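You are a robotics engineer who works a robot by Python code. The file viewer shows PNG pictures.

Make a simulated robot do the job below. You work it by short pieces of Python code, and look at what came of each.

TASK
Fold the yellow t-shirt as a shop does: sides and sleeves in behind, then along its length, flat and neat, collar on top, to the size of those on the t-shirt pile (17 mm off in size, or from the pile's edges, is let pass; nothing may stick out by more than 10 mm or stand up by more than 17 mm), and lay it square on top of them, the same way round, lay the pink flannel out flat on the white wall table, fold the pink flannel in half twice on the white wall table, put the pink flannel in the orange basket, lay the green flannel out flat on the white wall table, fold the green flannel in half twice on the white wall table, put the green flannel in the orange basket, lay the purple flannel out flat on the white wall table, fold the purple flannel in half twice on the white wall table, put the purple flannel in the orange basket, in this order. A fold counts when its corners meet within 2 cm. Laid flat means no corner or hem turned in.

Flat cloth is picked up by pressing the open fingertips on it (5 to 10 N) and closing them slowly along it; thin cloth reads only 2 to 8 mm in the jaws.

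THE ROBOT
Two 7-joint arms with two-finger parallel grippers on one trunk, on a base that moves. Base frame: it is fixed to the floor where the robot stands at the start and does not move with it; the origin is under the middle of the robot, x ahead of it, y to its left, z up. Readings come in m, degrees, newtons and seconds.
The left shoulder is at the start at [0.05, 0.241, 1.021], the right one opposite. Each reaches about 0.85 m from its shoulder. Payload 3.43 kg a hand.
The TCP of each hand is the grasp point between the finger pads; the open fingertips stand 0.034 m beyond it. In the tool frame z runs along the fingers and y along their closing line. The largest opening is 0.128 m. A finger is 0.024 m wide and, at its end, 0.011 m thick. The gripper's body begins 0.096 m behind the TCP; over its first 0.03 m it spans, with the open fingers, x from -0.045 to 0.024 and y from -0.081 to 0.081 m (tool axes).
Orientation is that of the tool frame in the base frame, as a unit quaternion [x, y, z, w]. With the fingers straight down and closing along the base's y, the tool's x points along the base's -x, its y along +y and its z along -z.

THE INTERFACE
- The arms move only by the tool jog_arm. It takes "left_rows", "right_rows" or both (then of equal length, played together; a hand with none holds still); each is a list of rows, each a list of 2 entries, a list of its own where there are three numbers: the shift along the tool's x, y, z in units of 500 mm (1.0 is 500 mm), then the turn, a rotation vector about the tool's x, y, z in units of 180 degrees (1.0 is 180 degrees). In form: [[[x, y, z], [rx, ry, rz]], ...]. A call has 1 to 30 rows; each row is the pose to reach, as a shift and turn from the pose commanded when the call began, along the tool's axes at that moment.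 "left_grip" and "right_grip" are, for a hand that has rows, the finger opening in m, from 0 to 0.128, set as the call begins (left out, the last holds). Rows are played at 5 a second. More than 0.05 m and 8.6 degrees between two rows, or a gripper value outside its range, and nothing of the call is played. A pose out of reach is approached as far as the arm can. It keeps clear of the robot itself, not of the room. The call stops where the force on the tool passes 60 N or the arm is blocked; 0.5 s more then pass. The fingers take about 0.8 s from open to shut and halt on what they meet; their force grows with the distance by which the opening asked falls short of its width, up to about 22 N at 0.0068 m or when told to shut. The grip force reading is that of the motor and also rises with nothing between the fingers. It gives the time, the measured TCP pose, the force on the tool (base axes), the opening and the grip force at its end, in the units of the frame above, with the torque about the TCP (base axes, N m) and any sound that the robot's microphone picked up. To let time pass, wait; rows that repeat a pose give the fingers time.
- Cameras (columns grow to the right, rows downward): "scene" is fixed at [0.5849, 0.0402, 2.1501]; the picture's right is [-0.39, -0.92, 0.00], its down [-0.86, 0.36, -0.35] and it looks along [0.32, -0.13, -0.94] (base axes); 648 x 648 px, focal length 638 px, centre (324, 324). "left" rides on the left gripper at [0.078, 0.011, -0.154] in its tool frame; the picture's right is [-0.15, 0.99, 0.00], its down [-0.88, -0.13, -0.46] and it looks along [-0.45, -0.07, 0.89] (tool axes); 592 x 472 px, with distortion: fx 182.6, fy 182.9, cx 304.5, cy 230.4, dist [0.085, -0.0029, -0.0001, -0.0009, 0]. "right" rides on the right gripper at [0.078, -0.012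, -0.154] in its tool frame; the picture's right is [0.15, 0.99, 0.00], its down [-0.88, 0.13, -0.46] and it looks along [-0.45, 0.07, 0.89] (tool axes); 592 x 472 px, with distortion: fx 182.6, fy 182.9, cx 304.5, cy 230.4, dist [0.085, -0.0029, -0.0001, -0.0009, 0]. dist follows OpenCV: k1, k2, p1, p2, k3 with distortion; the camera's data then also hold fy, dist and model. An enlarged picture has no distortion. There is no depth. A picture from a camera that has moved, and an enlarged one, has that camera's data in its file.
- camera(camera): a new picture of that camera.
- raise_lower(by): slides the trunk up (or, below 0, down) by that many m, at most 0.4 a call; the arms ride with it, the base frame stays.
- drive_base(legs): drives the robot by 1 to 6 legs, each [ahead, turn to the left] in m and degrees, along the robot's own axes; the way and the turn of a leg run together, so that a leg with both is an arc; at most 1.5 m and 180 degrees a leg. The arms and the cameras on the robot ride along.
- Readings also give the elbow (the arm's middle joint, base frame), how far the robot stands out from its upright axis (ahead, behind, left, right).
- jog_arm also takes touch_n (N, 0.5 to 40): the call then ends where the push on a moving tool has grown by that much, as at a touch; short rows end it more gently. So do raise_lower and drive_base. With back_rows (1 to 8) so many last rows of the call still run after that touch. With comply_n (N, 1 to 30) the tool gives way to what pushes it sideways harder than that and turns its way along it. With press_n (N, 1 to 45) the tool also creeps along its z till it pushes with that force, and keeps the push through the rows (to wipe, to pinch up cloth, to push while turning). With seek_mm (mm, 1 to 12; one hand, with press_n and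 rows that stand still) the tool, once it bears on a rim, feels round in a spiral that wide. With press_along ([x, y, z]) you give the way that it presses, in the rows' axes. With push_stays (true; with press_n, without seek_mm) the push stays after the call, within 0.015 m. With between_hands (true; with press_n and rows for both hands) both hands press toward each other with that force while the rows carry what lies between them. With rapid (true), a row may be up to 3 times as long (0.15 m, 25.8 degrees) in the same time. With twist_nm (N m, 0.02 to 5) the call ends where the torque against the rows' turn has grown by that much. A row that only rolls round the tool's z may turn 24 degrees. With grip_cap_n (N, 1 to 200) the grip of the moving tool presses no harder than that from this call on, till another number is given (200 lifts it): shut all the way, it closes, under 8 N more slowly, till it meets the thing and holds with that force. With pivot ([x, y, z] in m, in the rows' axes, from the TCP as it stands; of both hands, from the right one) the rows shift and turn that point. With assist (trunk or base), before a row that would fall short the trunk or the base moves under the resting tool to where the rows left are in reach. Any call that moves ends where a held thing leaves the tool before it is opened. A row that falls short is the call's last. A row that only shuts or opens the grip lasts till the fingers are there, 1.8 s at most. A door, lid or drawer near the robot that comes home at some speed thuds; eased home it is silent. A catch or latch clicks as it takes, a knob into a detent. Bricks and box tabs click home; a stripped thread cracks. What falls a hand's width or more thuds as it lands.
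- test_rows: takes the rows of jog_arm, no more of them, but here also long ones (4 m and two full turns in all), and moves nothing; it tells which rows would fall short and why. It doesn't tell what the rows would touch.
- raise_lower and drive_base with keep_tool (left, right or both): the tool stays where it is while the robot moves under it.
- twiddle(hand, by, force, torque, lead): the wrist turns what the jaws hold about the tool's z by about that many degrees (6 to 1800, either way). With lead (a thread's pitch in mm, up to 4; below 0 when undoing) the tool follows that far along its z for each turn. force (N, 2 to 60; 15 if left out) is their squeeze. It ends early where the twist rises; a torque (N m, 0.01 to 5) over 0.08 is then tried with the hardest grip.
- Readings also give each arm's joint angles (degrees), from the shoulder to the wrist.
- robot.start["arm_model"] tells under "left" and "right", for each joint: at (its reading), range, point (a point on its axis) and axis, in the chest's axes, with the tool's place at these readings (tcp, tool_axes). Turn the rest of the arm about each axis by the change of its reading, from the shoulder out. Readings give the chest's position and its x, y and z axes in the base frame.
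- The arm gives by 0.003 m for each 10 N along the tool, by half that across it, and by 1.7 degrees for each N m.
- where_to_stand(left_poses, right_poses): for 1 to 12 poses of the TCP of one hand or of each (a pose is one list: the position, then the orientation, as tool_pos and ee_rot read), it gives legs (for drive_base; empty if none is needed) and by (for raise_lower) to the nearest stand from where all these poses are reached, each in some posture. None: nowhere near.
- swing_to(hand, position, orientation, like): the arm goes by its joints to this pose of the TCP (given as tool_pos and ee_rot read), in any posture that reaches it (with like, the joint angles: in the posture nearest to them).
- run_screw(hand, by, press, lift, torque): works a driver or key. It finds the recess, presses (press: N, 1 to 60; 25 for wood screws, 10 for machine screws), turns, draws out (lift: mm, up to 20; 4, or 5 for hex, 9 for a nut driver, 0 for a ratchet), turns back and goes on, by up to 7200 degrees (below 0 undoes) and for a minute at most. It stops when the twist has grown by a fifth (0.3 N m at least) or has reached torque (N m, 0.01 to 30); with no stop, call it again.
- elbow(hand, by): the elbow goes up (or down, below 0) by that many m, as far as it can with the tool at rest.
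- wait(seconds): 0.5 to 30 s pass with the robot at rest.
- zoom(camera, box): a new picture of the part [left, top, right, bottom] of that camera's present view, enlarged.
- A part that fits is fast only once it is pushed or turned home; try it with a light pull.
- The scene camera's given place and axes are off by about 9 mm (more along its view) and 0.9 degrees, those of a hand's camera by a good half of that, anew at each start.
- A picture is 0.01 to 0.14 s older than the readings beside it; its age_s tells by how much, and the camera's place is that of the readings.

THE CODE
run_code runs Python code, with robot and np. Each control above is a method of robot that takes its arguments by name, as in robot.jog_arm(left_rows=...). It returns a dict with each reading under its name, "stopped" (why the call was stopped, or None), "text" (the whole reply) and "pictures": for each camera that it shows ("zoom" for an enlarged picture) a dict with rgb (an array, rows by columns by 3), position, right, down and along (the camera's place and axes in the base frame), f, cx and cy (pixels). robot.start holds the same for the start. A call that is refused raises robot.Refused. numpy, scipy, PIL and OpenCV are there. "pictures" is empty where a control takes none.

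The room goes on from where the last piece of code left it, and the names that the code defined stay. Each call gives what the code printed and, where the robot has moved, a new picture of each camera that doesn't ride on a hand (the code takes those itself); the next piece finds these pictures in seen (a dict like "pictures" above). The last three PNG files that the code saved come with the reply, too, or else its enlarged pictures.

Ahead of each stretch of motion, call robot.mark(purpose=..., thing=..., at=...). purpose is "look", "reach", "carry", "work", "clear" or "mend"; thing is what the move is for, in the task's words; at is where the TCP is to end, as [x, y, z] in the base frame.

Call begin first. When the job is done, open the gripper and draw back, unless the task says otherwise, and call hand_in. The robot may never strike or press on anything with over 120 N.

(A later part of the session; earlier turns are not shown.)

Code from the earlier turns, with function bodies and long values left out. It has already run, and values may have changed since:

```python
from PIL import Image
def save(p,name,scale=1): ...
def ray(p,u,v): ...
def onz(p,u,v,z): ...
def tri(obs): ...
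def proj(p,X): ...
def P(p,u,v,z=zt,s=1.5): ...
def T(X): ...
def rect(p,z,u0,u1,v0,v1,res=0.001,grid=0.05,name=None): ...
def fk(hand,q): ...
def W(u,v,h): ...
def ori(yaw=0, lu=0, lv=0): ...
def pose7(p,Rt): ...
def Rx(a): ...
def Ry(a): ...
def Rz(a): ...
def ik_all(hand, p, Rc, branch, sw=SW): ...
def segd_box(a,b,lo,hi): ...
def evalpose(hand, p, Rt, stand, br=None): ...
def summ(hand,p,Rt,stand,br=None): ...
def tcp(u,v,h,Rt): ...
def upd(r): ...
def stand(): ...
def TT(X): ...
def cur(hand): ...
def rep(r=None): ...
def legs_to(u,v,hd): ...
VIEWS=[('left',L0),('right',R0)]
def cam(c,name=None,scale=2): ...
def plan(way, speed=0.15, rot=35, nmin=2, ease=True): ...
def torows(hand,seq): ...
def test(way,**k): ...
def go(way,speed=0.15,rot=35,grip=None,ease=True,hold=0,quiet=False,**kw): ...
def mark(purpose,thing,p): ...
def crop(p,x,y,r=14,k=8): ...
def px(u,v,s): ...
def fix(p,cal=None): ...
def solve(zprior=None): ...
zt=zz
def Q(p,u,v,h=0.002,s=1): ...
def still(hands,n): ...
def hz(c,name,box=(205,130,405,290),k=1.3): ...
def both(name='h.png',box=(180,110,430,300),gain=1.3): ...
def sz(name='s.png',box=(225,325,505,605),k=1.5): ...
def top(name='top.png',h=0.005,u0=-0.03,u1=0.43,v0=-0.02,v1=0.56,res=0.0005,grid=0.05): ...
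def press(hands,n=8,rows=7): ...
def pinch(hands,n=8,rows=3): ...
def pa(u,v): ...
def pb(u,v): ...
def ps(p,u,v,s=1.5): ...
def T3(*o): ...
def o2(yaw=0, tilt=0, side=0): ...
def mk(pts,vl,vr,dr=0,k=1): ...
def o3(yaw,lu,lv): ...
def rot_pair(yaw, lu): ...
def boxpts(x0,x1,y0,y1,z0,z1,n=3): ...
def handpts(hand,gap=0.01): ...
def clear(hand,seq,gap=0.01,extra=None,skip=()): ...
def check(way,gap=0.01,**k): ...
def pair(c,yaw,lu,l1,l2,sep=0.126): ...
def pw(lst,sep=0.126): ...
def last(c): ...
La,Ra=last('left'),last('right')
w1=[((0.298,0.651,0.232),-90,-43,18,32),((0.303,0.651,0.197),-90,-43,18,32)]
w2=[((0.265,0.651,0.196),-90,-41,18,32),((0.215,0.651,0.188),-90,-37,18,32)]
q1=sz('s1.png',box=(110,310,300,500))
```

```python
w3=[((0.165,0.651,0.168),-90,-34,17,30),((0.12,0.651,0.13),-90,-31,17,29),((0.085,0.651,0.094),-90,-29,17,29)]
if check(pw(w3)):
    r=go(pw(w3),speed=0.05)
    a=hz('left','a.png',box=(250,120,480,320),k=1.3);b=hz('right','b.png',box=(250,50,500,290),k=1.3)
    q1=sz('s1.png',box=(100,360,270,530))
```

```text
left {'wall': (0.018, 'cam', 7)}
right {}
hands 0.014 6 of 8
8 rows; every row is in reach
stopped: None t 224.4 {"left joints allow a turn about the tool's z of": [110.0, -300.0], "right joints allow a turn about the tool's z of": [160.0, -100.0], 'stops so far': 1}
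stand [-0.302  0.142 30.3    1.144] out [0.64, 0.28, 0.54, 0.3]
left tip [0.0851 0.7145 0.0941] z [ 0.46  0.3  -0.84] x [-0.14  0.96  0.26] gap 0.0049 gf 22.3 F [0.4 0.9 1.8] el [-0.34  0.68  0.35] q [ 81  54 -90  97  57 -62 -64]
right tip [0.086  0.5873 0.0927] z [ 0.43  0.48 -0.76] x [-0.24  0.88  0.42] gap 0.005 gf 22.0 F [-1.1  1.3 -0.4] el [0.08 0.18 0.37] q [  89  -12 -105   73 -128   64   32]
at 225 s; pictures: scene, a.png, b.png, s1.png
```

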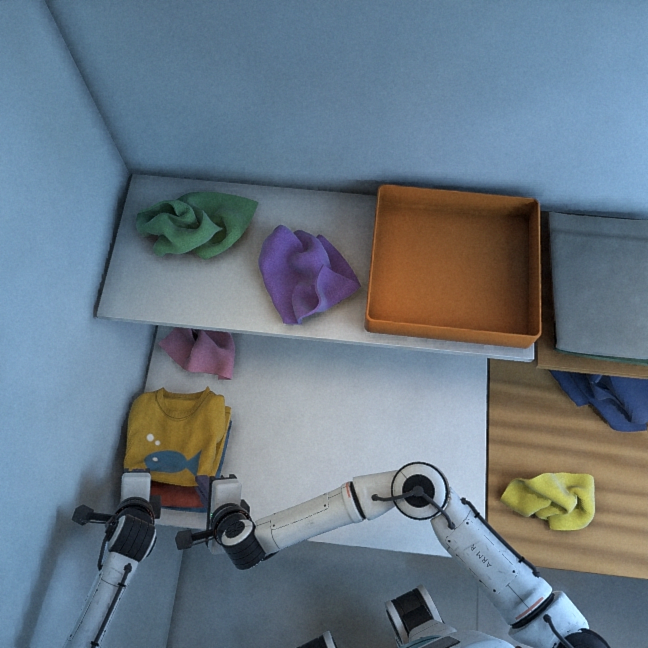

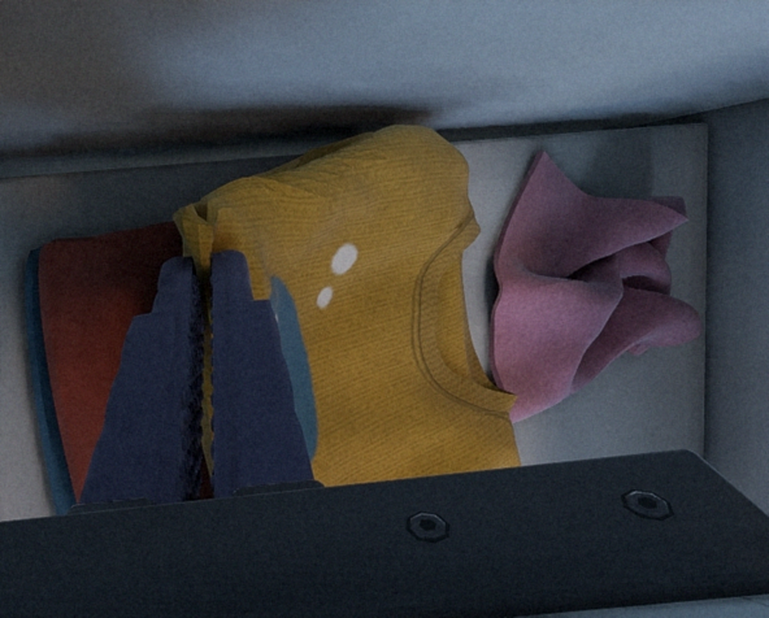

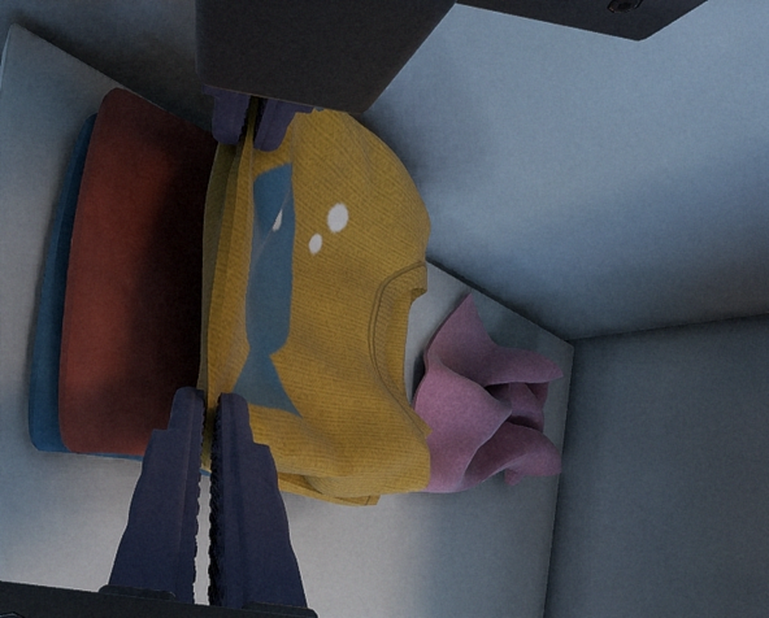

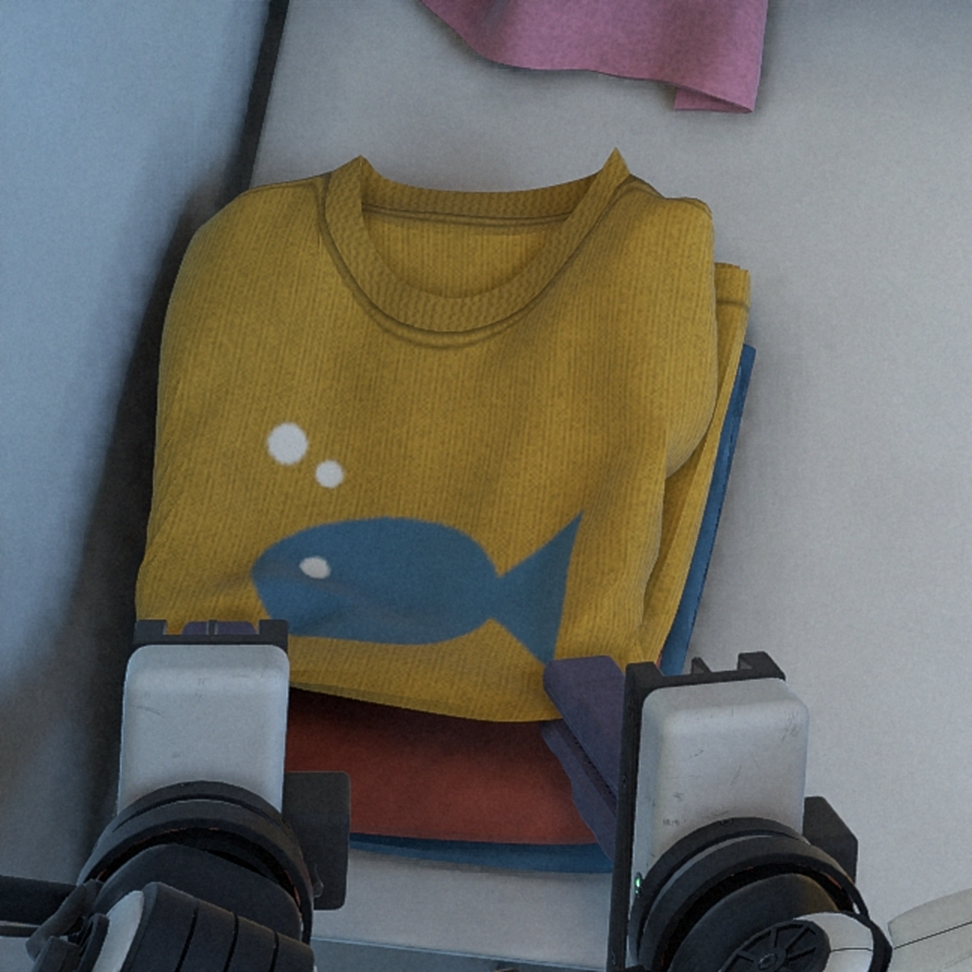

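```python
def pk(p,u,v,s): return (fix(p),)+px(u,v,s)
print('collar tip L',T3(pk(q1,361,155,1.5),pk(a,480,231,1.3),pk(b,427,293,1.3)))
print('collar tip R',T3(pk(q1,616,148,1.5),pk(a,517,396,1.3)))
print('dot big',T3(pk(q1,287,443,1.5),pk(a,344,259,1.3),pk(b,338,217,1.3)))
print('dot small',T3(pk(q1,329,474,1.5),pk(a,325,297,1.3),pk(b,316,243,1.3)))
print('tail',T3(pk(q1,583,511,1.5),pk(b,299,415,1.3)))
print('hem corner R',T3(pk(q1,750,270,1.5),pk(b,377,505,1.3)))
print('shoulder R',T3(pk(q1,708,205,1.5),pk(b,427,488,1.3)))
print('neck L',T3(pk(q1,330,172,1.5),pk(a,473,214,1.3),pk(b,425,262,1.3)))
rect(fix(q1),zt+0.05,0.0,0.32,0.5,0.82,0.0003,grid=0.02,name='pile.png');
```

```text
collar tip L (array([0.2817, 0.715 , 0.0424]), [0.0003, 0.0006, 0.0006])
collar tip R (array([0.293 , 0.617 , 0.0508]), [0.001, 0.001])
dot big (array([0.1657, 0.7143, 0.0663]), [0.001, 0.0006, 0.0005])
dot small (array([0.1572, 0.6984, 0.0609]), [0.0011, 0.0007, 0.0005])
tail (array([0.1517, 0.6014, 0.0719]), [0.0012, 0.0012])
hem corner R (array([0.252 , 0.56  , 0.0466]), [0.0014, 0.0014])
shoulder R (array([0.2695, 0.5754, 0.0696]), [0.0013, 0.0013])
neck L (array([0.2702, 0.7267, 0.0478]), [0.0038, 0.0012, 0.0047])
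at 225 s; pictures: pile.png
```

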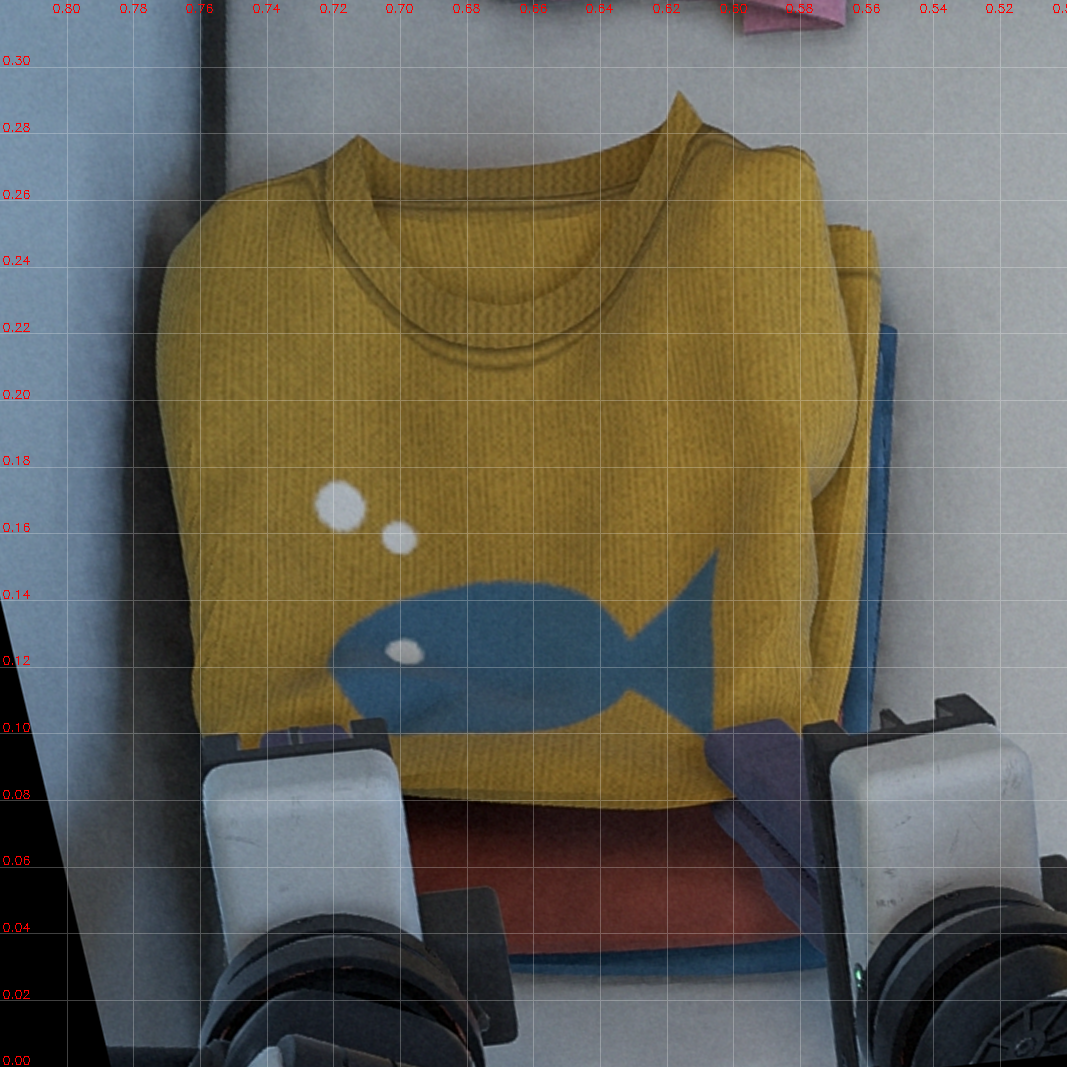

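```python
back=[((0.125,0.651,0.17),-90,-30,17,30),((0.17,0.64,0.255),-88,-30,17,31),((0.165,0.555,0.275),-60,-20,12,26),((0.14,0.43,0.265),-20,-8,0,15),((0.145,0.27,0.235),0,0,-7,7)]
mark('mend','yellow t-shirt',(0.082,0.27,0.235))
if check(pw(back)):
    r=go(pw(back),speed=0.11,rot=28)
    a,b=both('h.png',box=(180,30,430,270));q1=sz('s1.png',box=(280,400,440,560))
```

```text
left {'wall': (0.018, 'cam', 3)}
right {'shelf': (0.043, 'body', 20)}
hands 0.014 0 of 25
25 rows; every row is in reach
stopped: None t 232.4 {"left joints allow a turn about the tool's z of": [230.0, -110.0], "right joints allow a turn about the tool's z of": [290.0, -70.0], 'stops so far': 1}
stand [-0.302  0.142 30.3    1.144] out [0.58, 0.28, 0.29, 0.44]
left tip [0.0836 0.2694 0.2355] z [ 0.12 -0.   -0.99] x [-0.99 -0.   -0.12] gap 0.0047 gf 22.3 F [-0.5  2.1  0.9] el [-0.11  0.52  0.44] q [100   0 -79  90  94 -98  60]
right tip [0.2082 0.2693 0.2358] z [-0.12 -0.   -0.99] x [-0.99  0.    0.12] gap 0.0047 gf 22.1 F [-2.8  1.3  0.6] el [ 0.17 -0.01  0.43] q [ 99  29 -82  77 -78 105 -98]
at 233 s; pictures: scene, h.png, s1.png
```

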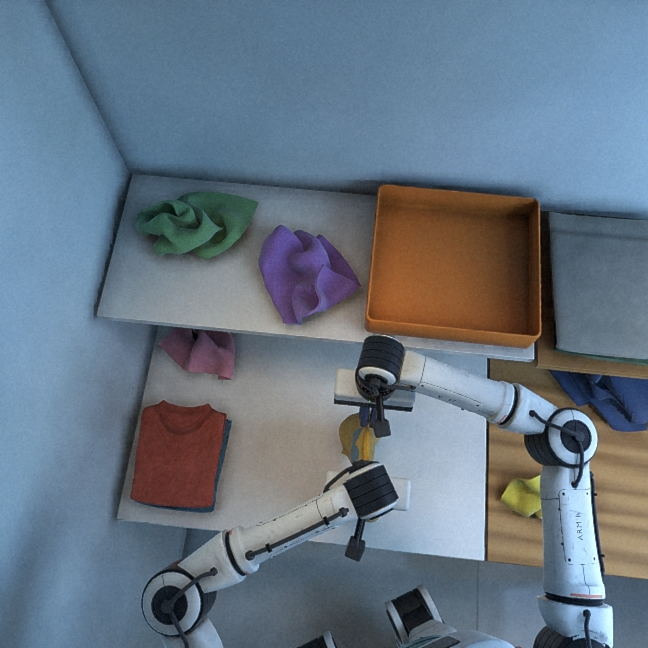

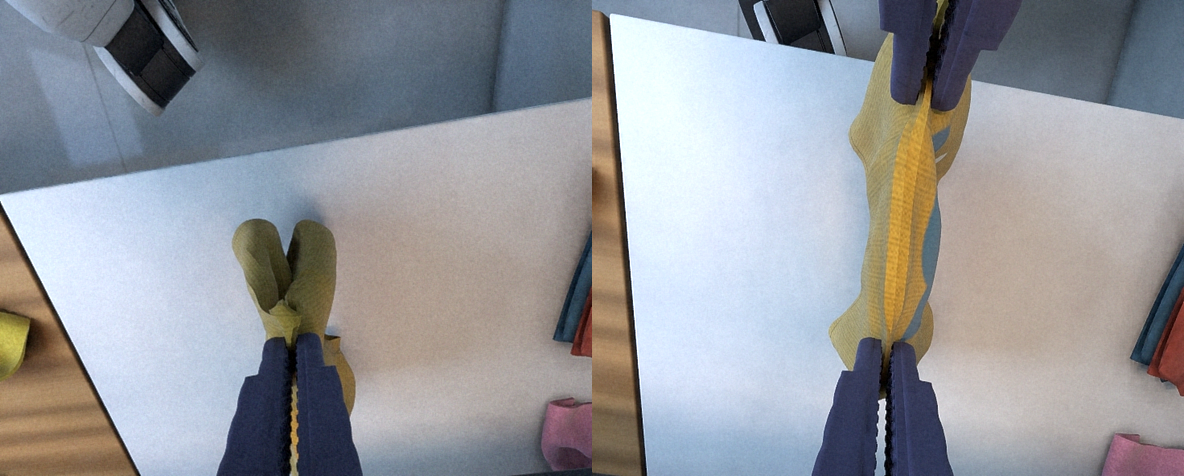

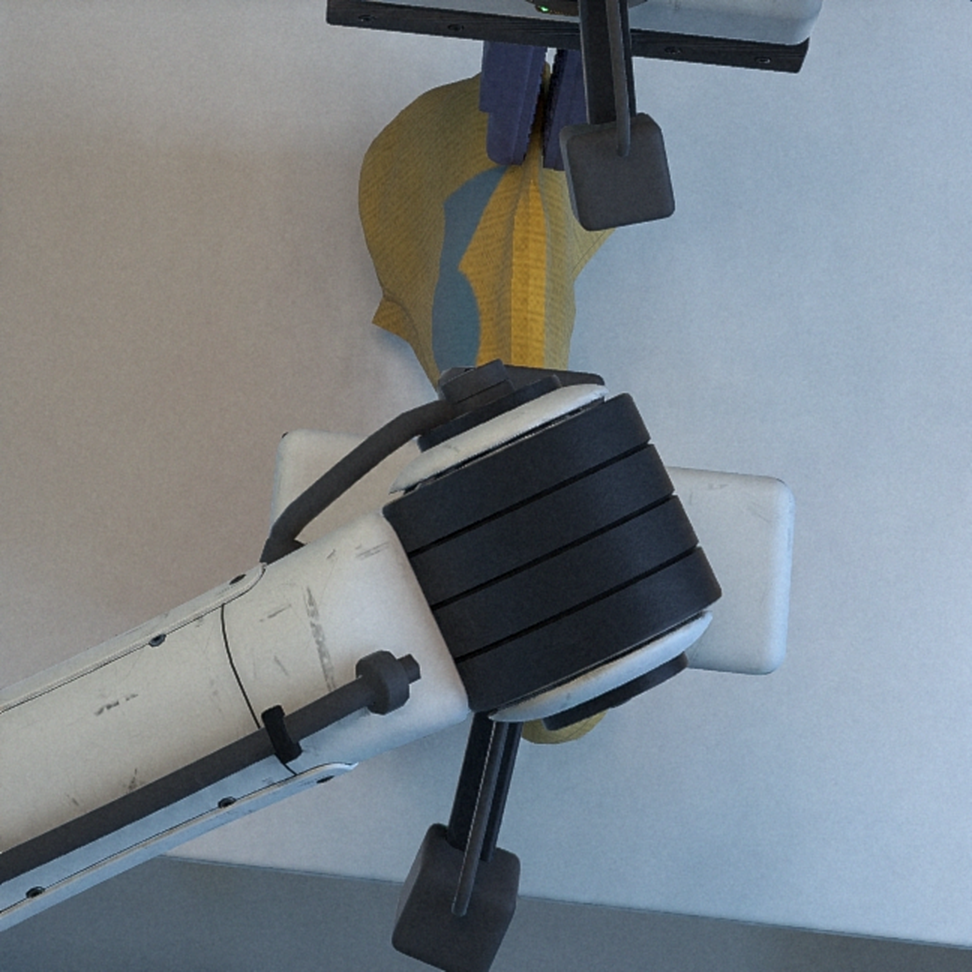

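```python
import inspect
print(cur('left')[0],cur('right')[0],stand())
p=cam('scene','scene.png',1.6)
sz('s.png')
a=cam('left');b=cam('right')
Image.fromarray(np.hstack([a['rgb'],b['rgb']])).resize((1776,708)).save('h.png')
```

```text
[0.0836 0.2694 0.2355] [0.2082 0.2693 0.2358] (np.float64(-0.30162428858118323), np.float64(0.14177766335795944), np.float64(30.30015256890703), 1.1435)
at 233 s; pictures: scene.png, s.png, h.png
```

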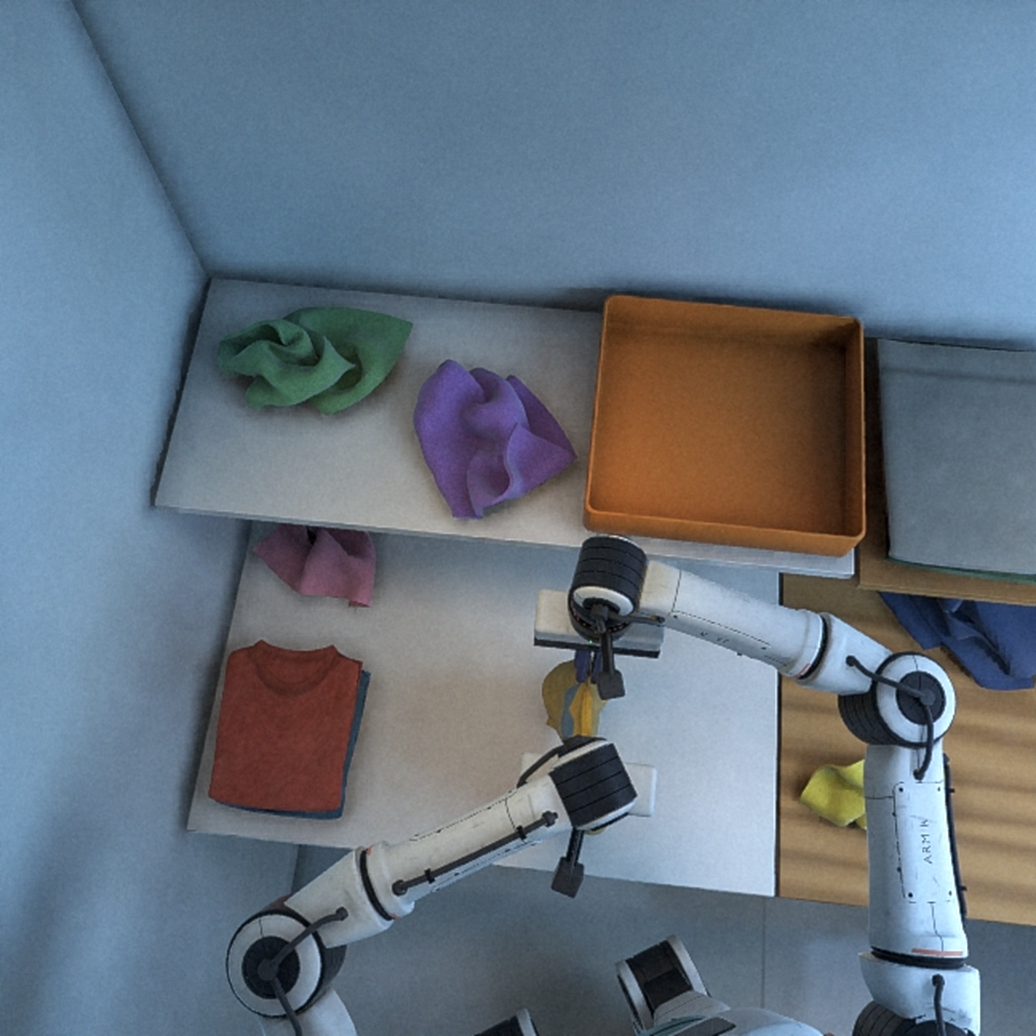

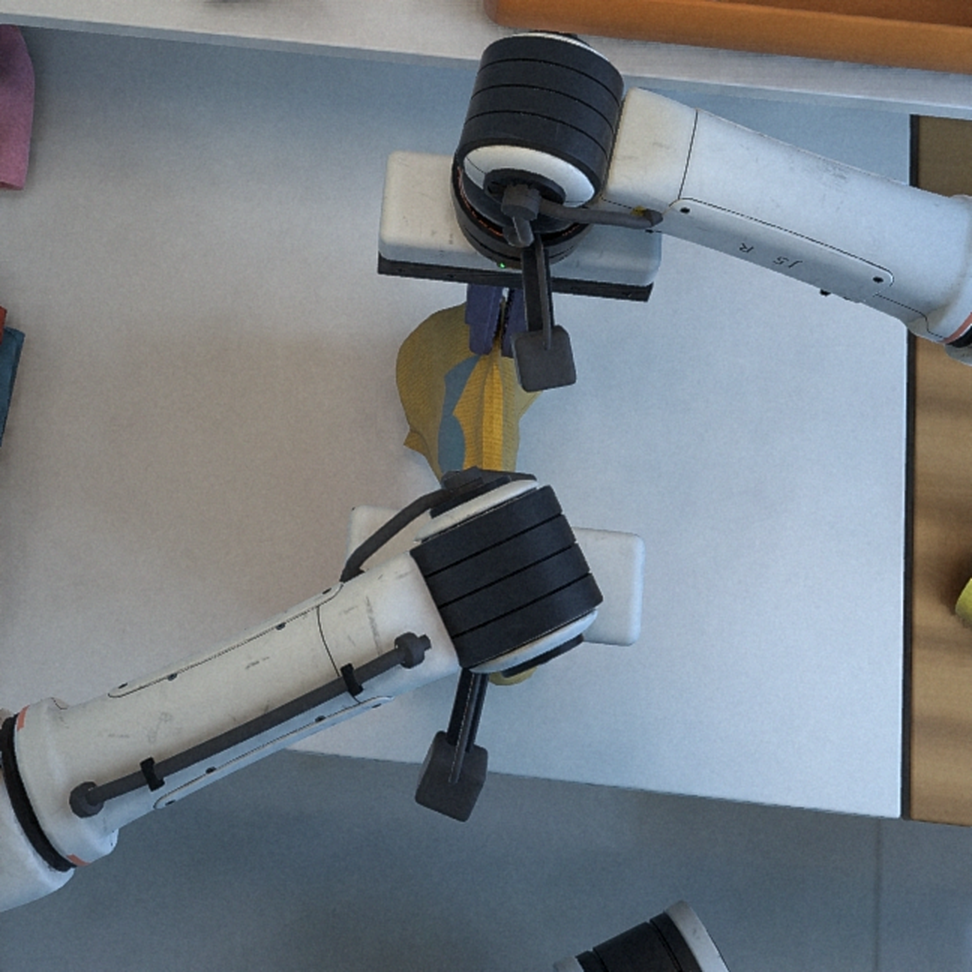

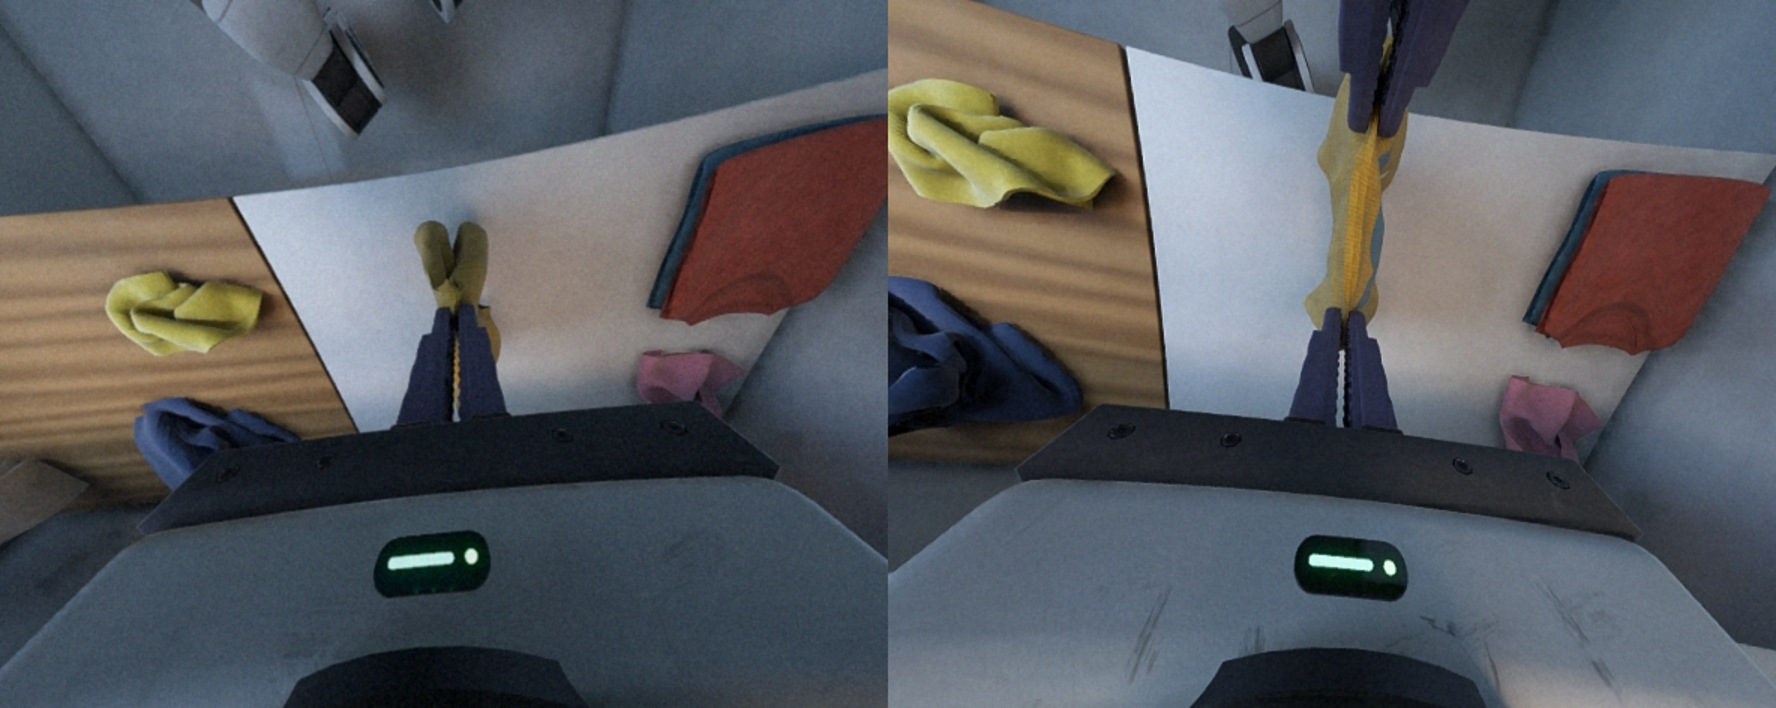

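```python
mark('mend','yellow t-shirt',(0.145,0.27,0.01))
r=go(pw([((0.145,0.27,0.165),0,0,-7,7)]),speed=0.07)
a,b=both('h.png',box=(150,60,460,300))
sz('s.png')
```

```text
stopped: None t 235.1 {"left joints allow a turn about the tool's z of": [230.0, -110.0], "right joints allow a turn about the tool's z of": [270.0, -70.0], 'stops so far': 1}
stand [-0.302  0.142 30.3    1.144] out [0.58, 0.28, 0.3, 0.45]
left tip [0.0825 0.2701 0.1647] z [ 0.12 -0.   -0.99] x [-0.99 -0.   -0.12] gap 0.0047 gf 21.8 F [-0.1  0.2  2.8] el [-0.11  0.52  0.4 ] q [ 93   2 -84  94  87 -92  62]
right tip [0.2078 0.2704 0.1651] z [-0.12 -0.   -0.99] x [-0.99 -0.    0.12] gap 0.0047 gf 22.3 F [-2.1  1.9  0.2] el [ 0.17 -0.02  0.4 ] q [ 92  30 -84  80 -82  98 -99]
at 236 s; pictures: scene, h.png, s.png
```

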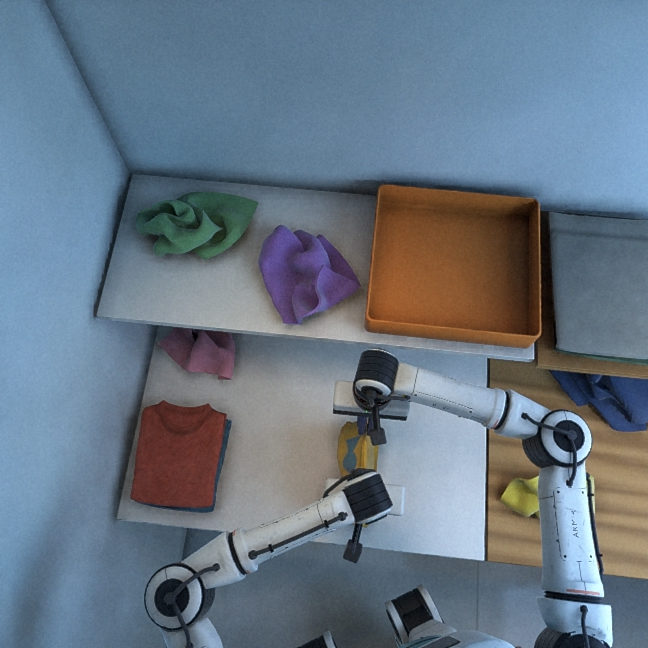

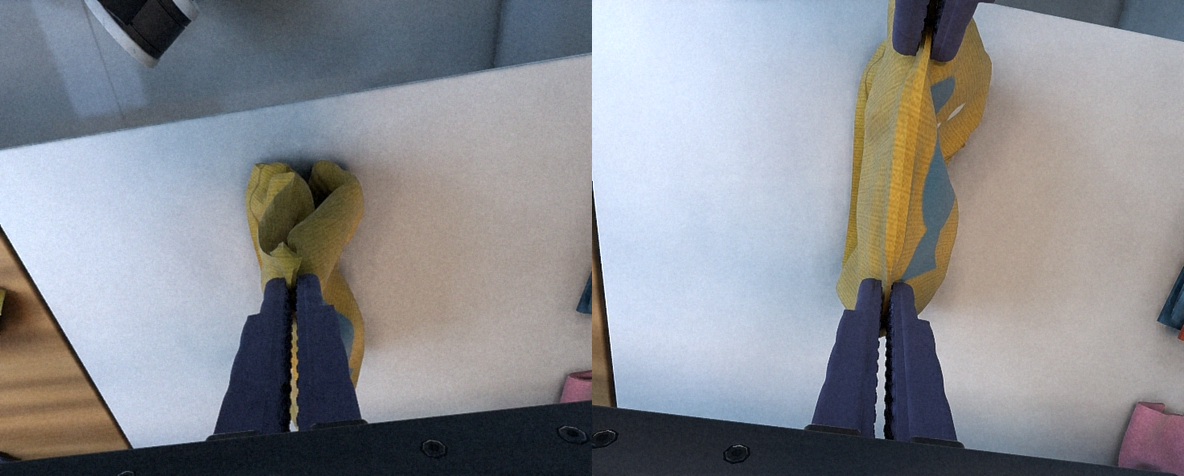

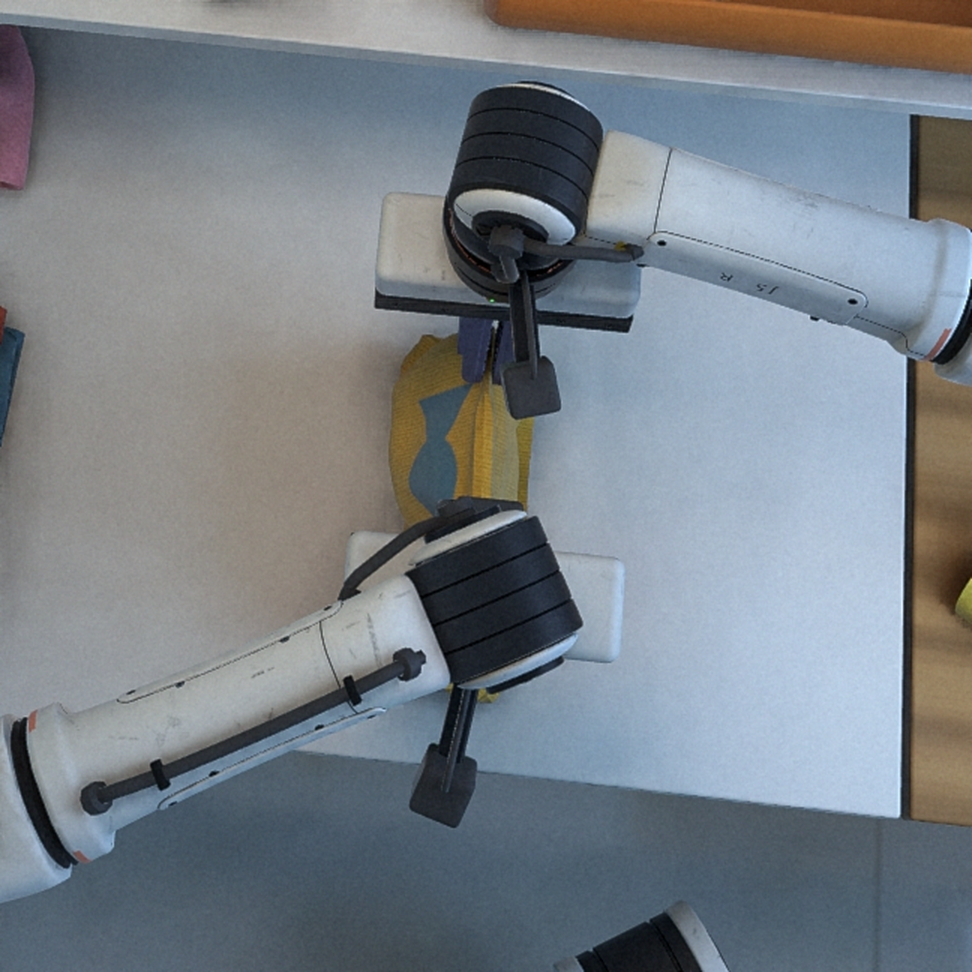

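```python
a=hz('left',None,(230,110,330,230));b=hz('right',None,(235,50,345,230))
def boost(p,g=1.5,k=1):
    im=np.clip(np.asarray(p['rgb']).astype(float)*g,0,255).astype(np.uint8);im=Image.fromarray(im)
    return im.resize((int(im.width*k),int(im.height*k)),Image.LANCZOS)
boost(a,1.7,1.6).save('a.png');boost(b,1.4,1.6).save('b.png')
s=sz(None,(320,400,420,500));boost(s,1.3,1.5).save('s.png')
print(a['rgb'].shape,b['rgb'].shape)
```

```text
(476, 592, 3) (476, 592, 3)
at 236 s; pictures: a.png, b.png, s.png
```

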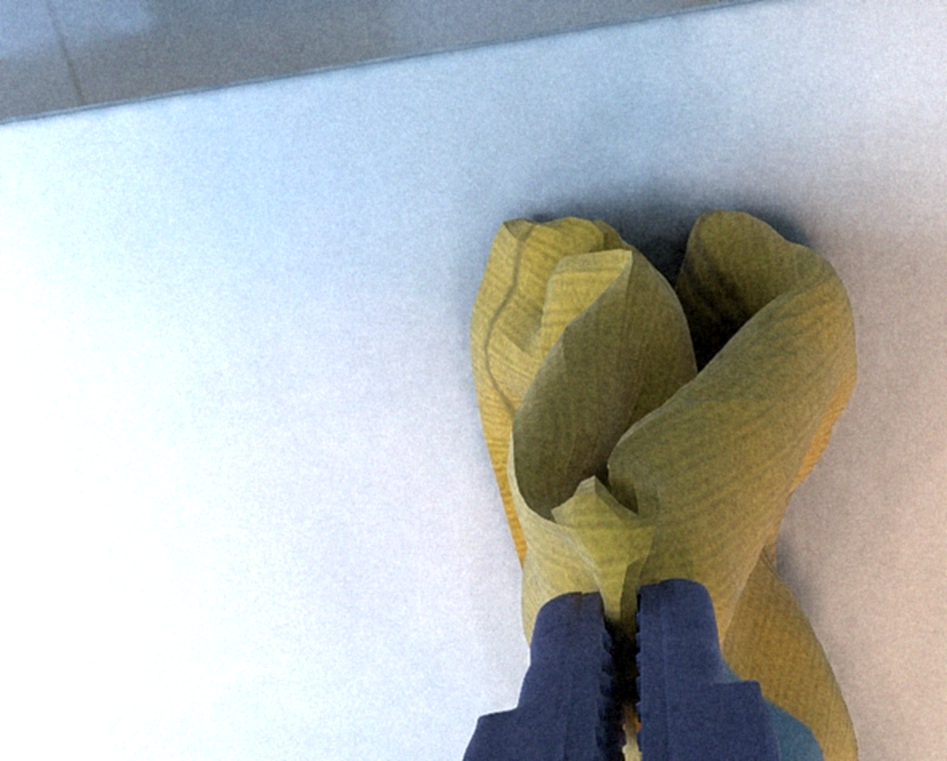

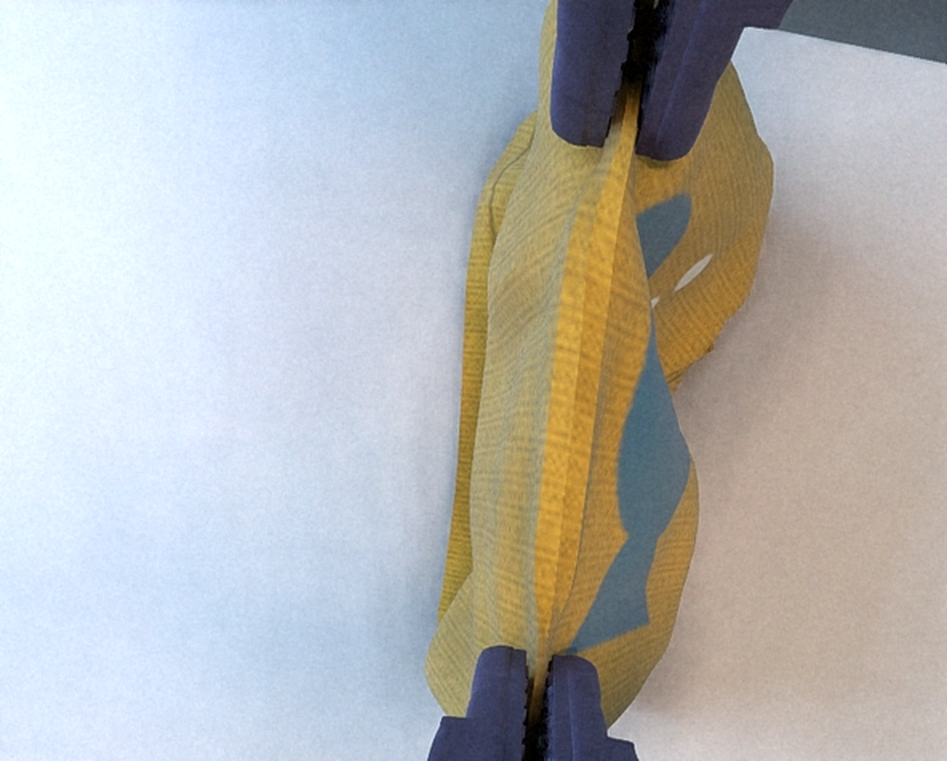

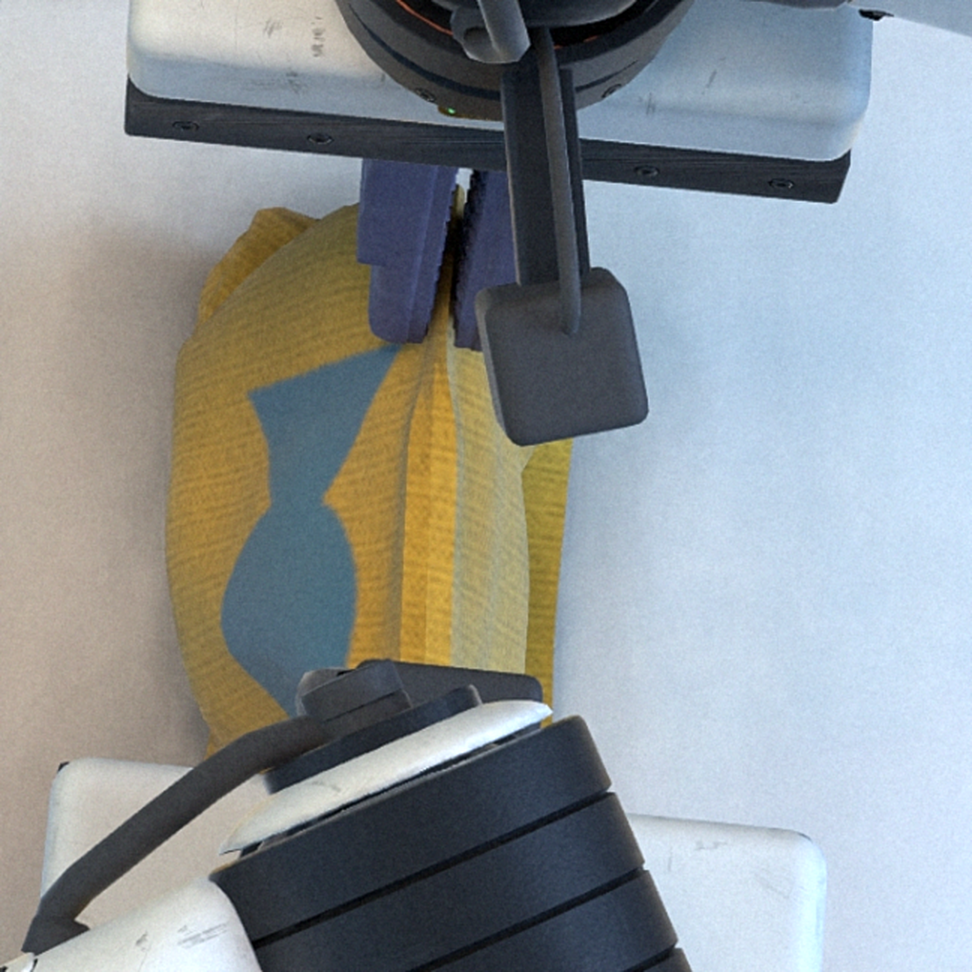

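```python
s['who']='scene'
for xy in [(570,450),(553,720),(262,210),(300,213),(200,300)]: print(xy,np.round(Q(s,*xy,0.006,1.5),3))
for xy in [(465,400),(440,610),(490,190),(712,348),(772,160)]: print('R',xy,np.round(Q(b,*xy,0.006,1.6),3))
for xy in [(472,320),(505,225),(720,212),(680,285)]: print('L',xy,np.round(Q(a,*xy,0.008,1.6),3))
```

```text
(570, 450) [0.209 0.233 0.006]
(553, 720) [0.149 0.233 0.006]
(262, 210) [0.256 0.307 0.006]
(300, 213) [0.256 0.298 0.006]
(200, 300) [0.234 0.319 0.006]
R (465, 400) [0.136 0.233 0.006]
R (440, 610) [0.219 0.232 0.006]
R (490, 190) [0.065 0.233 0.006]
R (712, 348) [0.103 0.325 0.006]
R (772, 160) [0.04  0.333 0.006]
L (472, 320) [0.061 0.231 0.008]
L (505, 225) [0.039 0.244 0.008]
L (720, 212) [0.044 0.299 0.008]
L (680, 285) [0.06  0.287 0.008]
at 236 s; pictures: none, as the robot has not moved
```

```python
mark('mend','yellow t-shirt',(0.145,0.25,0.15))
r=go(pw([((0.145,0.295,0.194),0,0,-7,7),((0.145,0.27,0.194),0,0,-7,7),((0.145,0.248,0.19),0,0,-7,7),((0.145,0.245,0.16),0,0,-7,7)]),speed=0.05)
a=hz('left',None,(220,100,350,240));b=hz('right',None,(225,50,365,230))
boost(a,1.7,1.4).save('a.png');boost(b,1.4,1.4).save('b.png')
s=sz(None,(320,400,420,500));boost(s,1.3,1.3).save('s.png')
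```

```text
stopped: None t 238.9 {"left joints allow a turn about the tool's z of": [230.0, -110.0], "right joints allow a turn about the tool's z of": [270.0, -70.0], 'stops so far': 1}
stand [-0.302  0.142 30.3    1.143] out [0.57, 0.28, 0.29, 0.47]
left tip [0.0814 0.2454 0.1604] z [ 0.12 -0.   -0.99] x [-0.99 -0.   -0.12] gap 0.0047 gf 22.2 F [0.8 1.  2. ] el [-0.1   0.51  0.4 ] q [ 93  -2 -85  92  87 -92  64]
right tip [0.2078 0.2449 0.1606] z [-0.12 -0.   -0.99] x [-0.99 -0.    0.12] gap 0.0047 gf 22.3 F [-2.2  1.1  0.7] el [ 0.17 -0.05  0.4 ] q [ 92  35 -86  85 -82  97 -99]
at 239 s; pictures: scene, a.png, b.png, s.png
```

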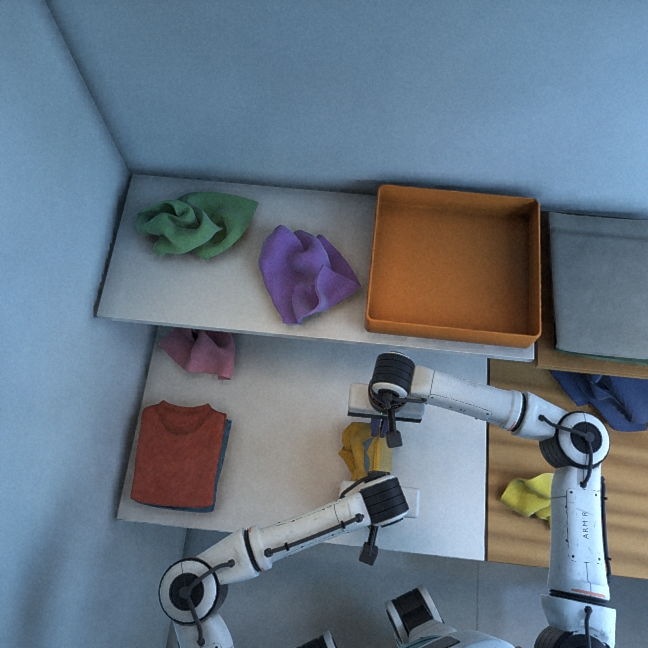

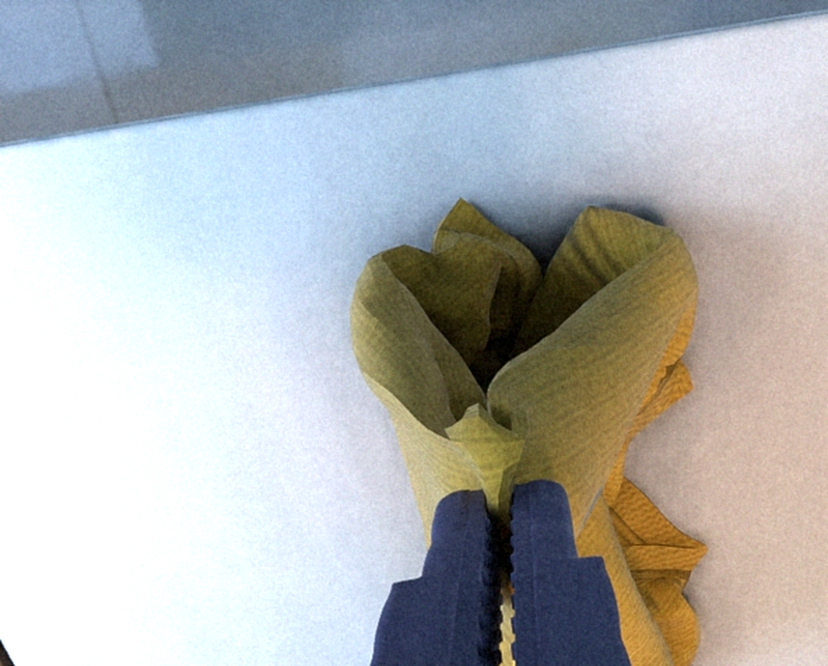

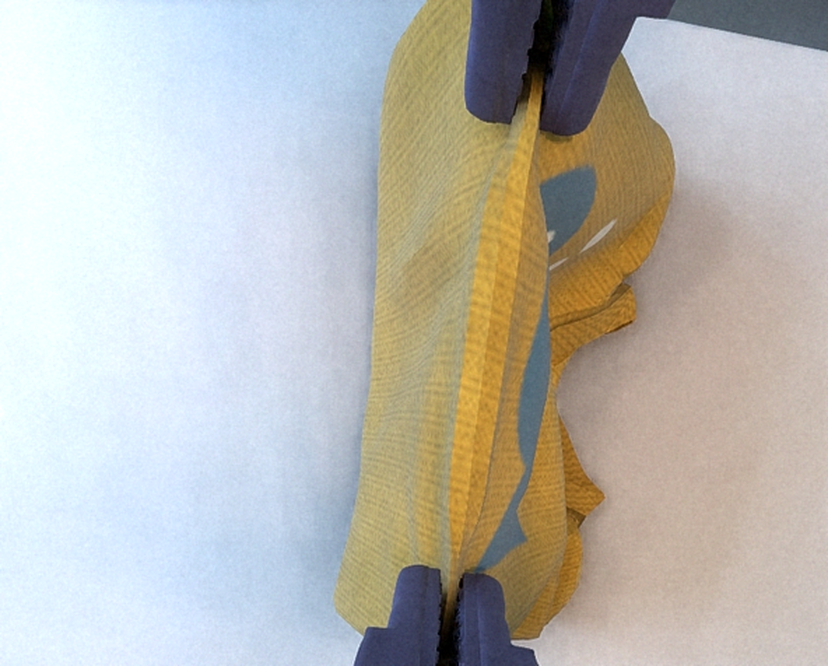

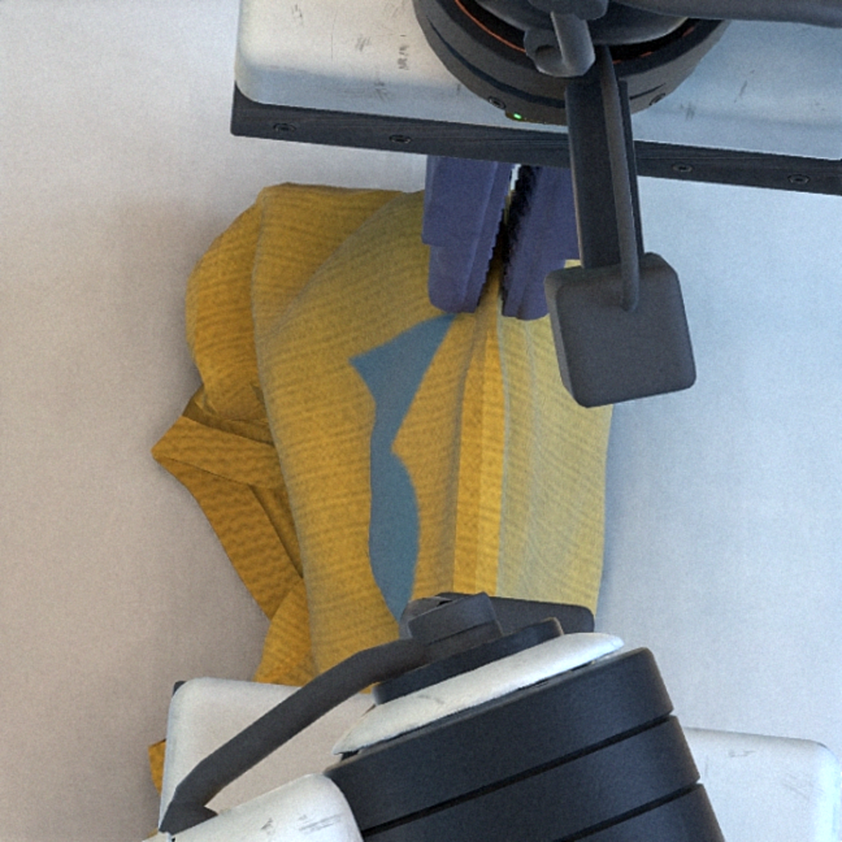

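```python
way=pw([((0.135,0.30,0.235),0,0,-7,7),((0.135,0.30,0.24),0,0,-24,24)])
check(way)
for l in (15,20,24):
    print(l)
    w=pw([((0.12,0.36,0.21),0,0,-l,l),((0.12,0.30,0.17),0,0,-l,l),((0.12,0.15,0.02),0,0,-l,l)])
    check(w)
```

```text
left {}
right {'shelf': (0.014, 'body', 7), 'basket': (0.0, 'wrist', 7)}
hands 0.025 3 of 8
8 rows; every row is in reach
15
left {}
right {'shelf': (0.014, 'wrist', 12), 'basket': (0.031, 'wrist', 11)}
hands 0.029 0 of 16
16 rows; every row is in reach
20
left {}
right {'shelf': (0.0, 'wrist', 10), 'basket': (0.007, 'wrist', 7)}
hands 0.031 0 of 16
16 rows; every row is in reach
24
left {}
right {'shelf': (0.0, 'wrist', 8), 'basket': (0.0, 'wrist', 7)}
hands 0.033 0 of 16
16 rows; every row is in reach
at 239 s; pictures: scene
```

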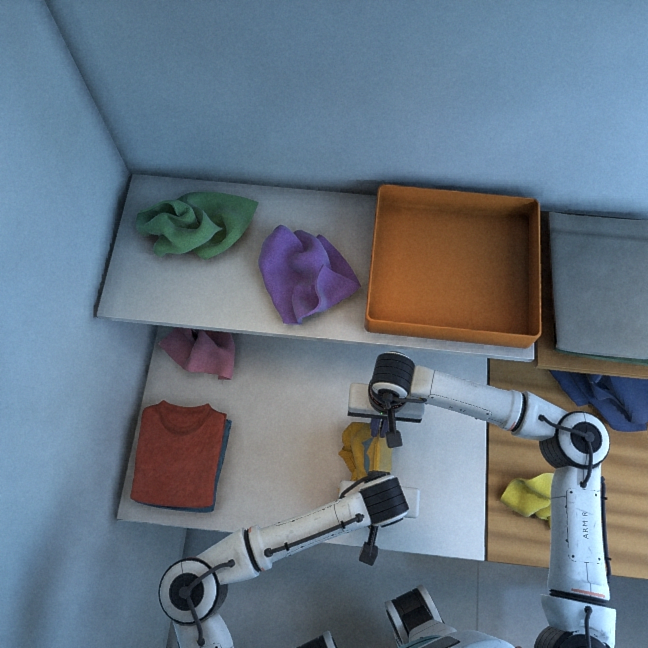

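```python
way=pw([((0.15,0.27,0.235),0,0,-7,7),((0.18,0.33,0.24),-45,0,-7,7),((0.24,0.37,0.235),-90,-15,-7,7)])
check(way)
way2=pw([((0.15,0.27,0.235),0,0,-7,7),((0.18,0.33,0.24),-45,0,-7,7),((0.24,0.37,0.235),-90,-15,-7,7),((0.24,0.37,0.235),-90,-15,-22,22),((0.27,0.37,0.2),-90,-25,-22,22),((0.22,0.37,0.18),-90,-15,-22,22),((0.05,0.37,0.02),-90,0,-22,22)])
check(way2)
```

```text
left {'shelf': (0.035, 'body', 17)}
right {'shelf': (0.0, 'body', 8), 'basket': (0.005, 'body', 9)}
hands 0.02 6 of 18
18 rows; every row is in reach
left {'shelf': (0.019, 'body', 20)}
right {'shelf': (0.0, 'body', 8), 'basket': (0.005, 'body', 9)}
hands 0.02 6 of 32
32 rows; every row is in reach
at 239 s; pictures: scene
```

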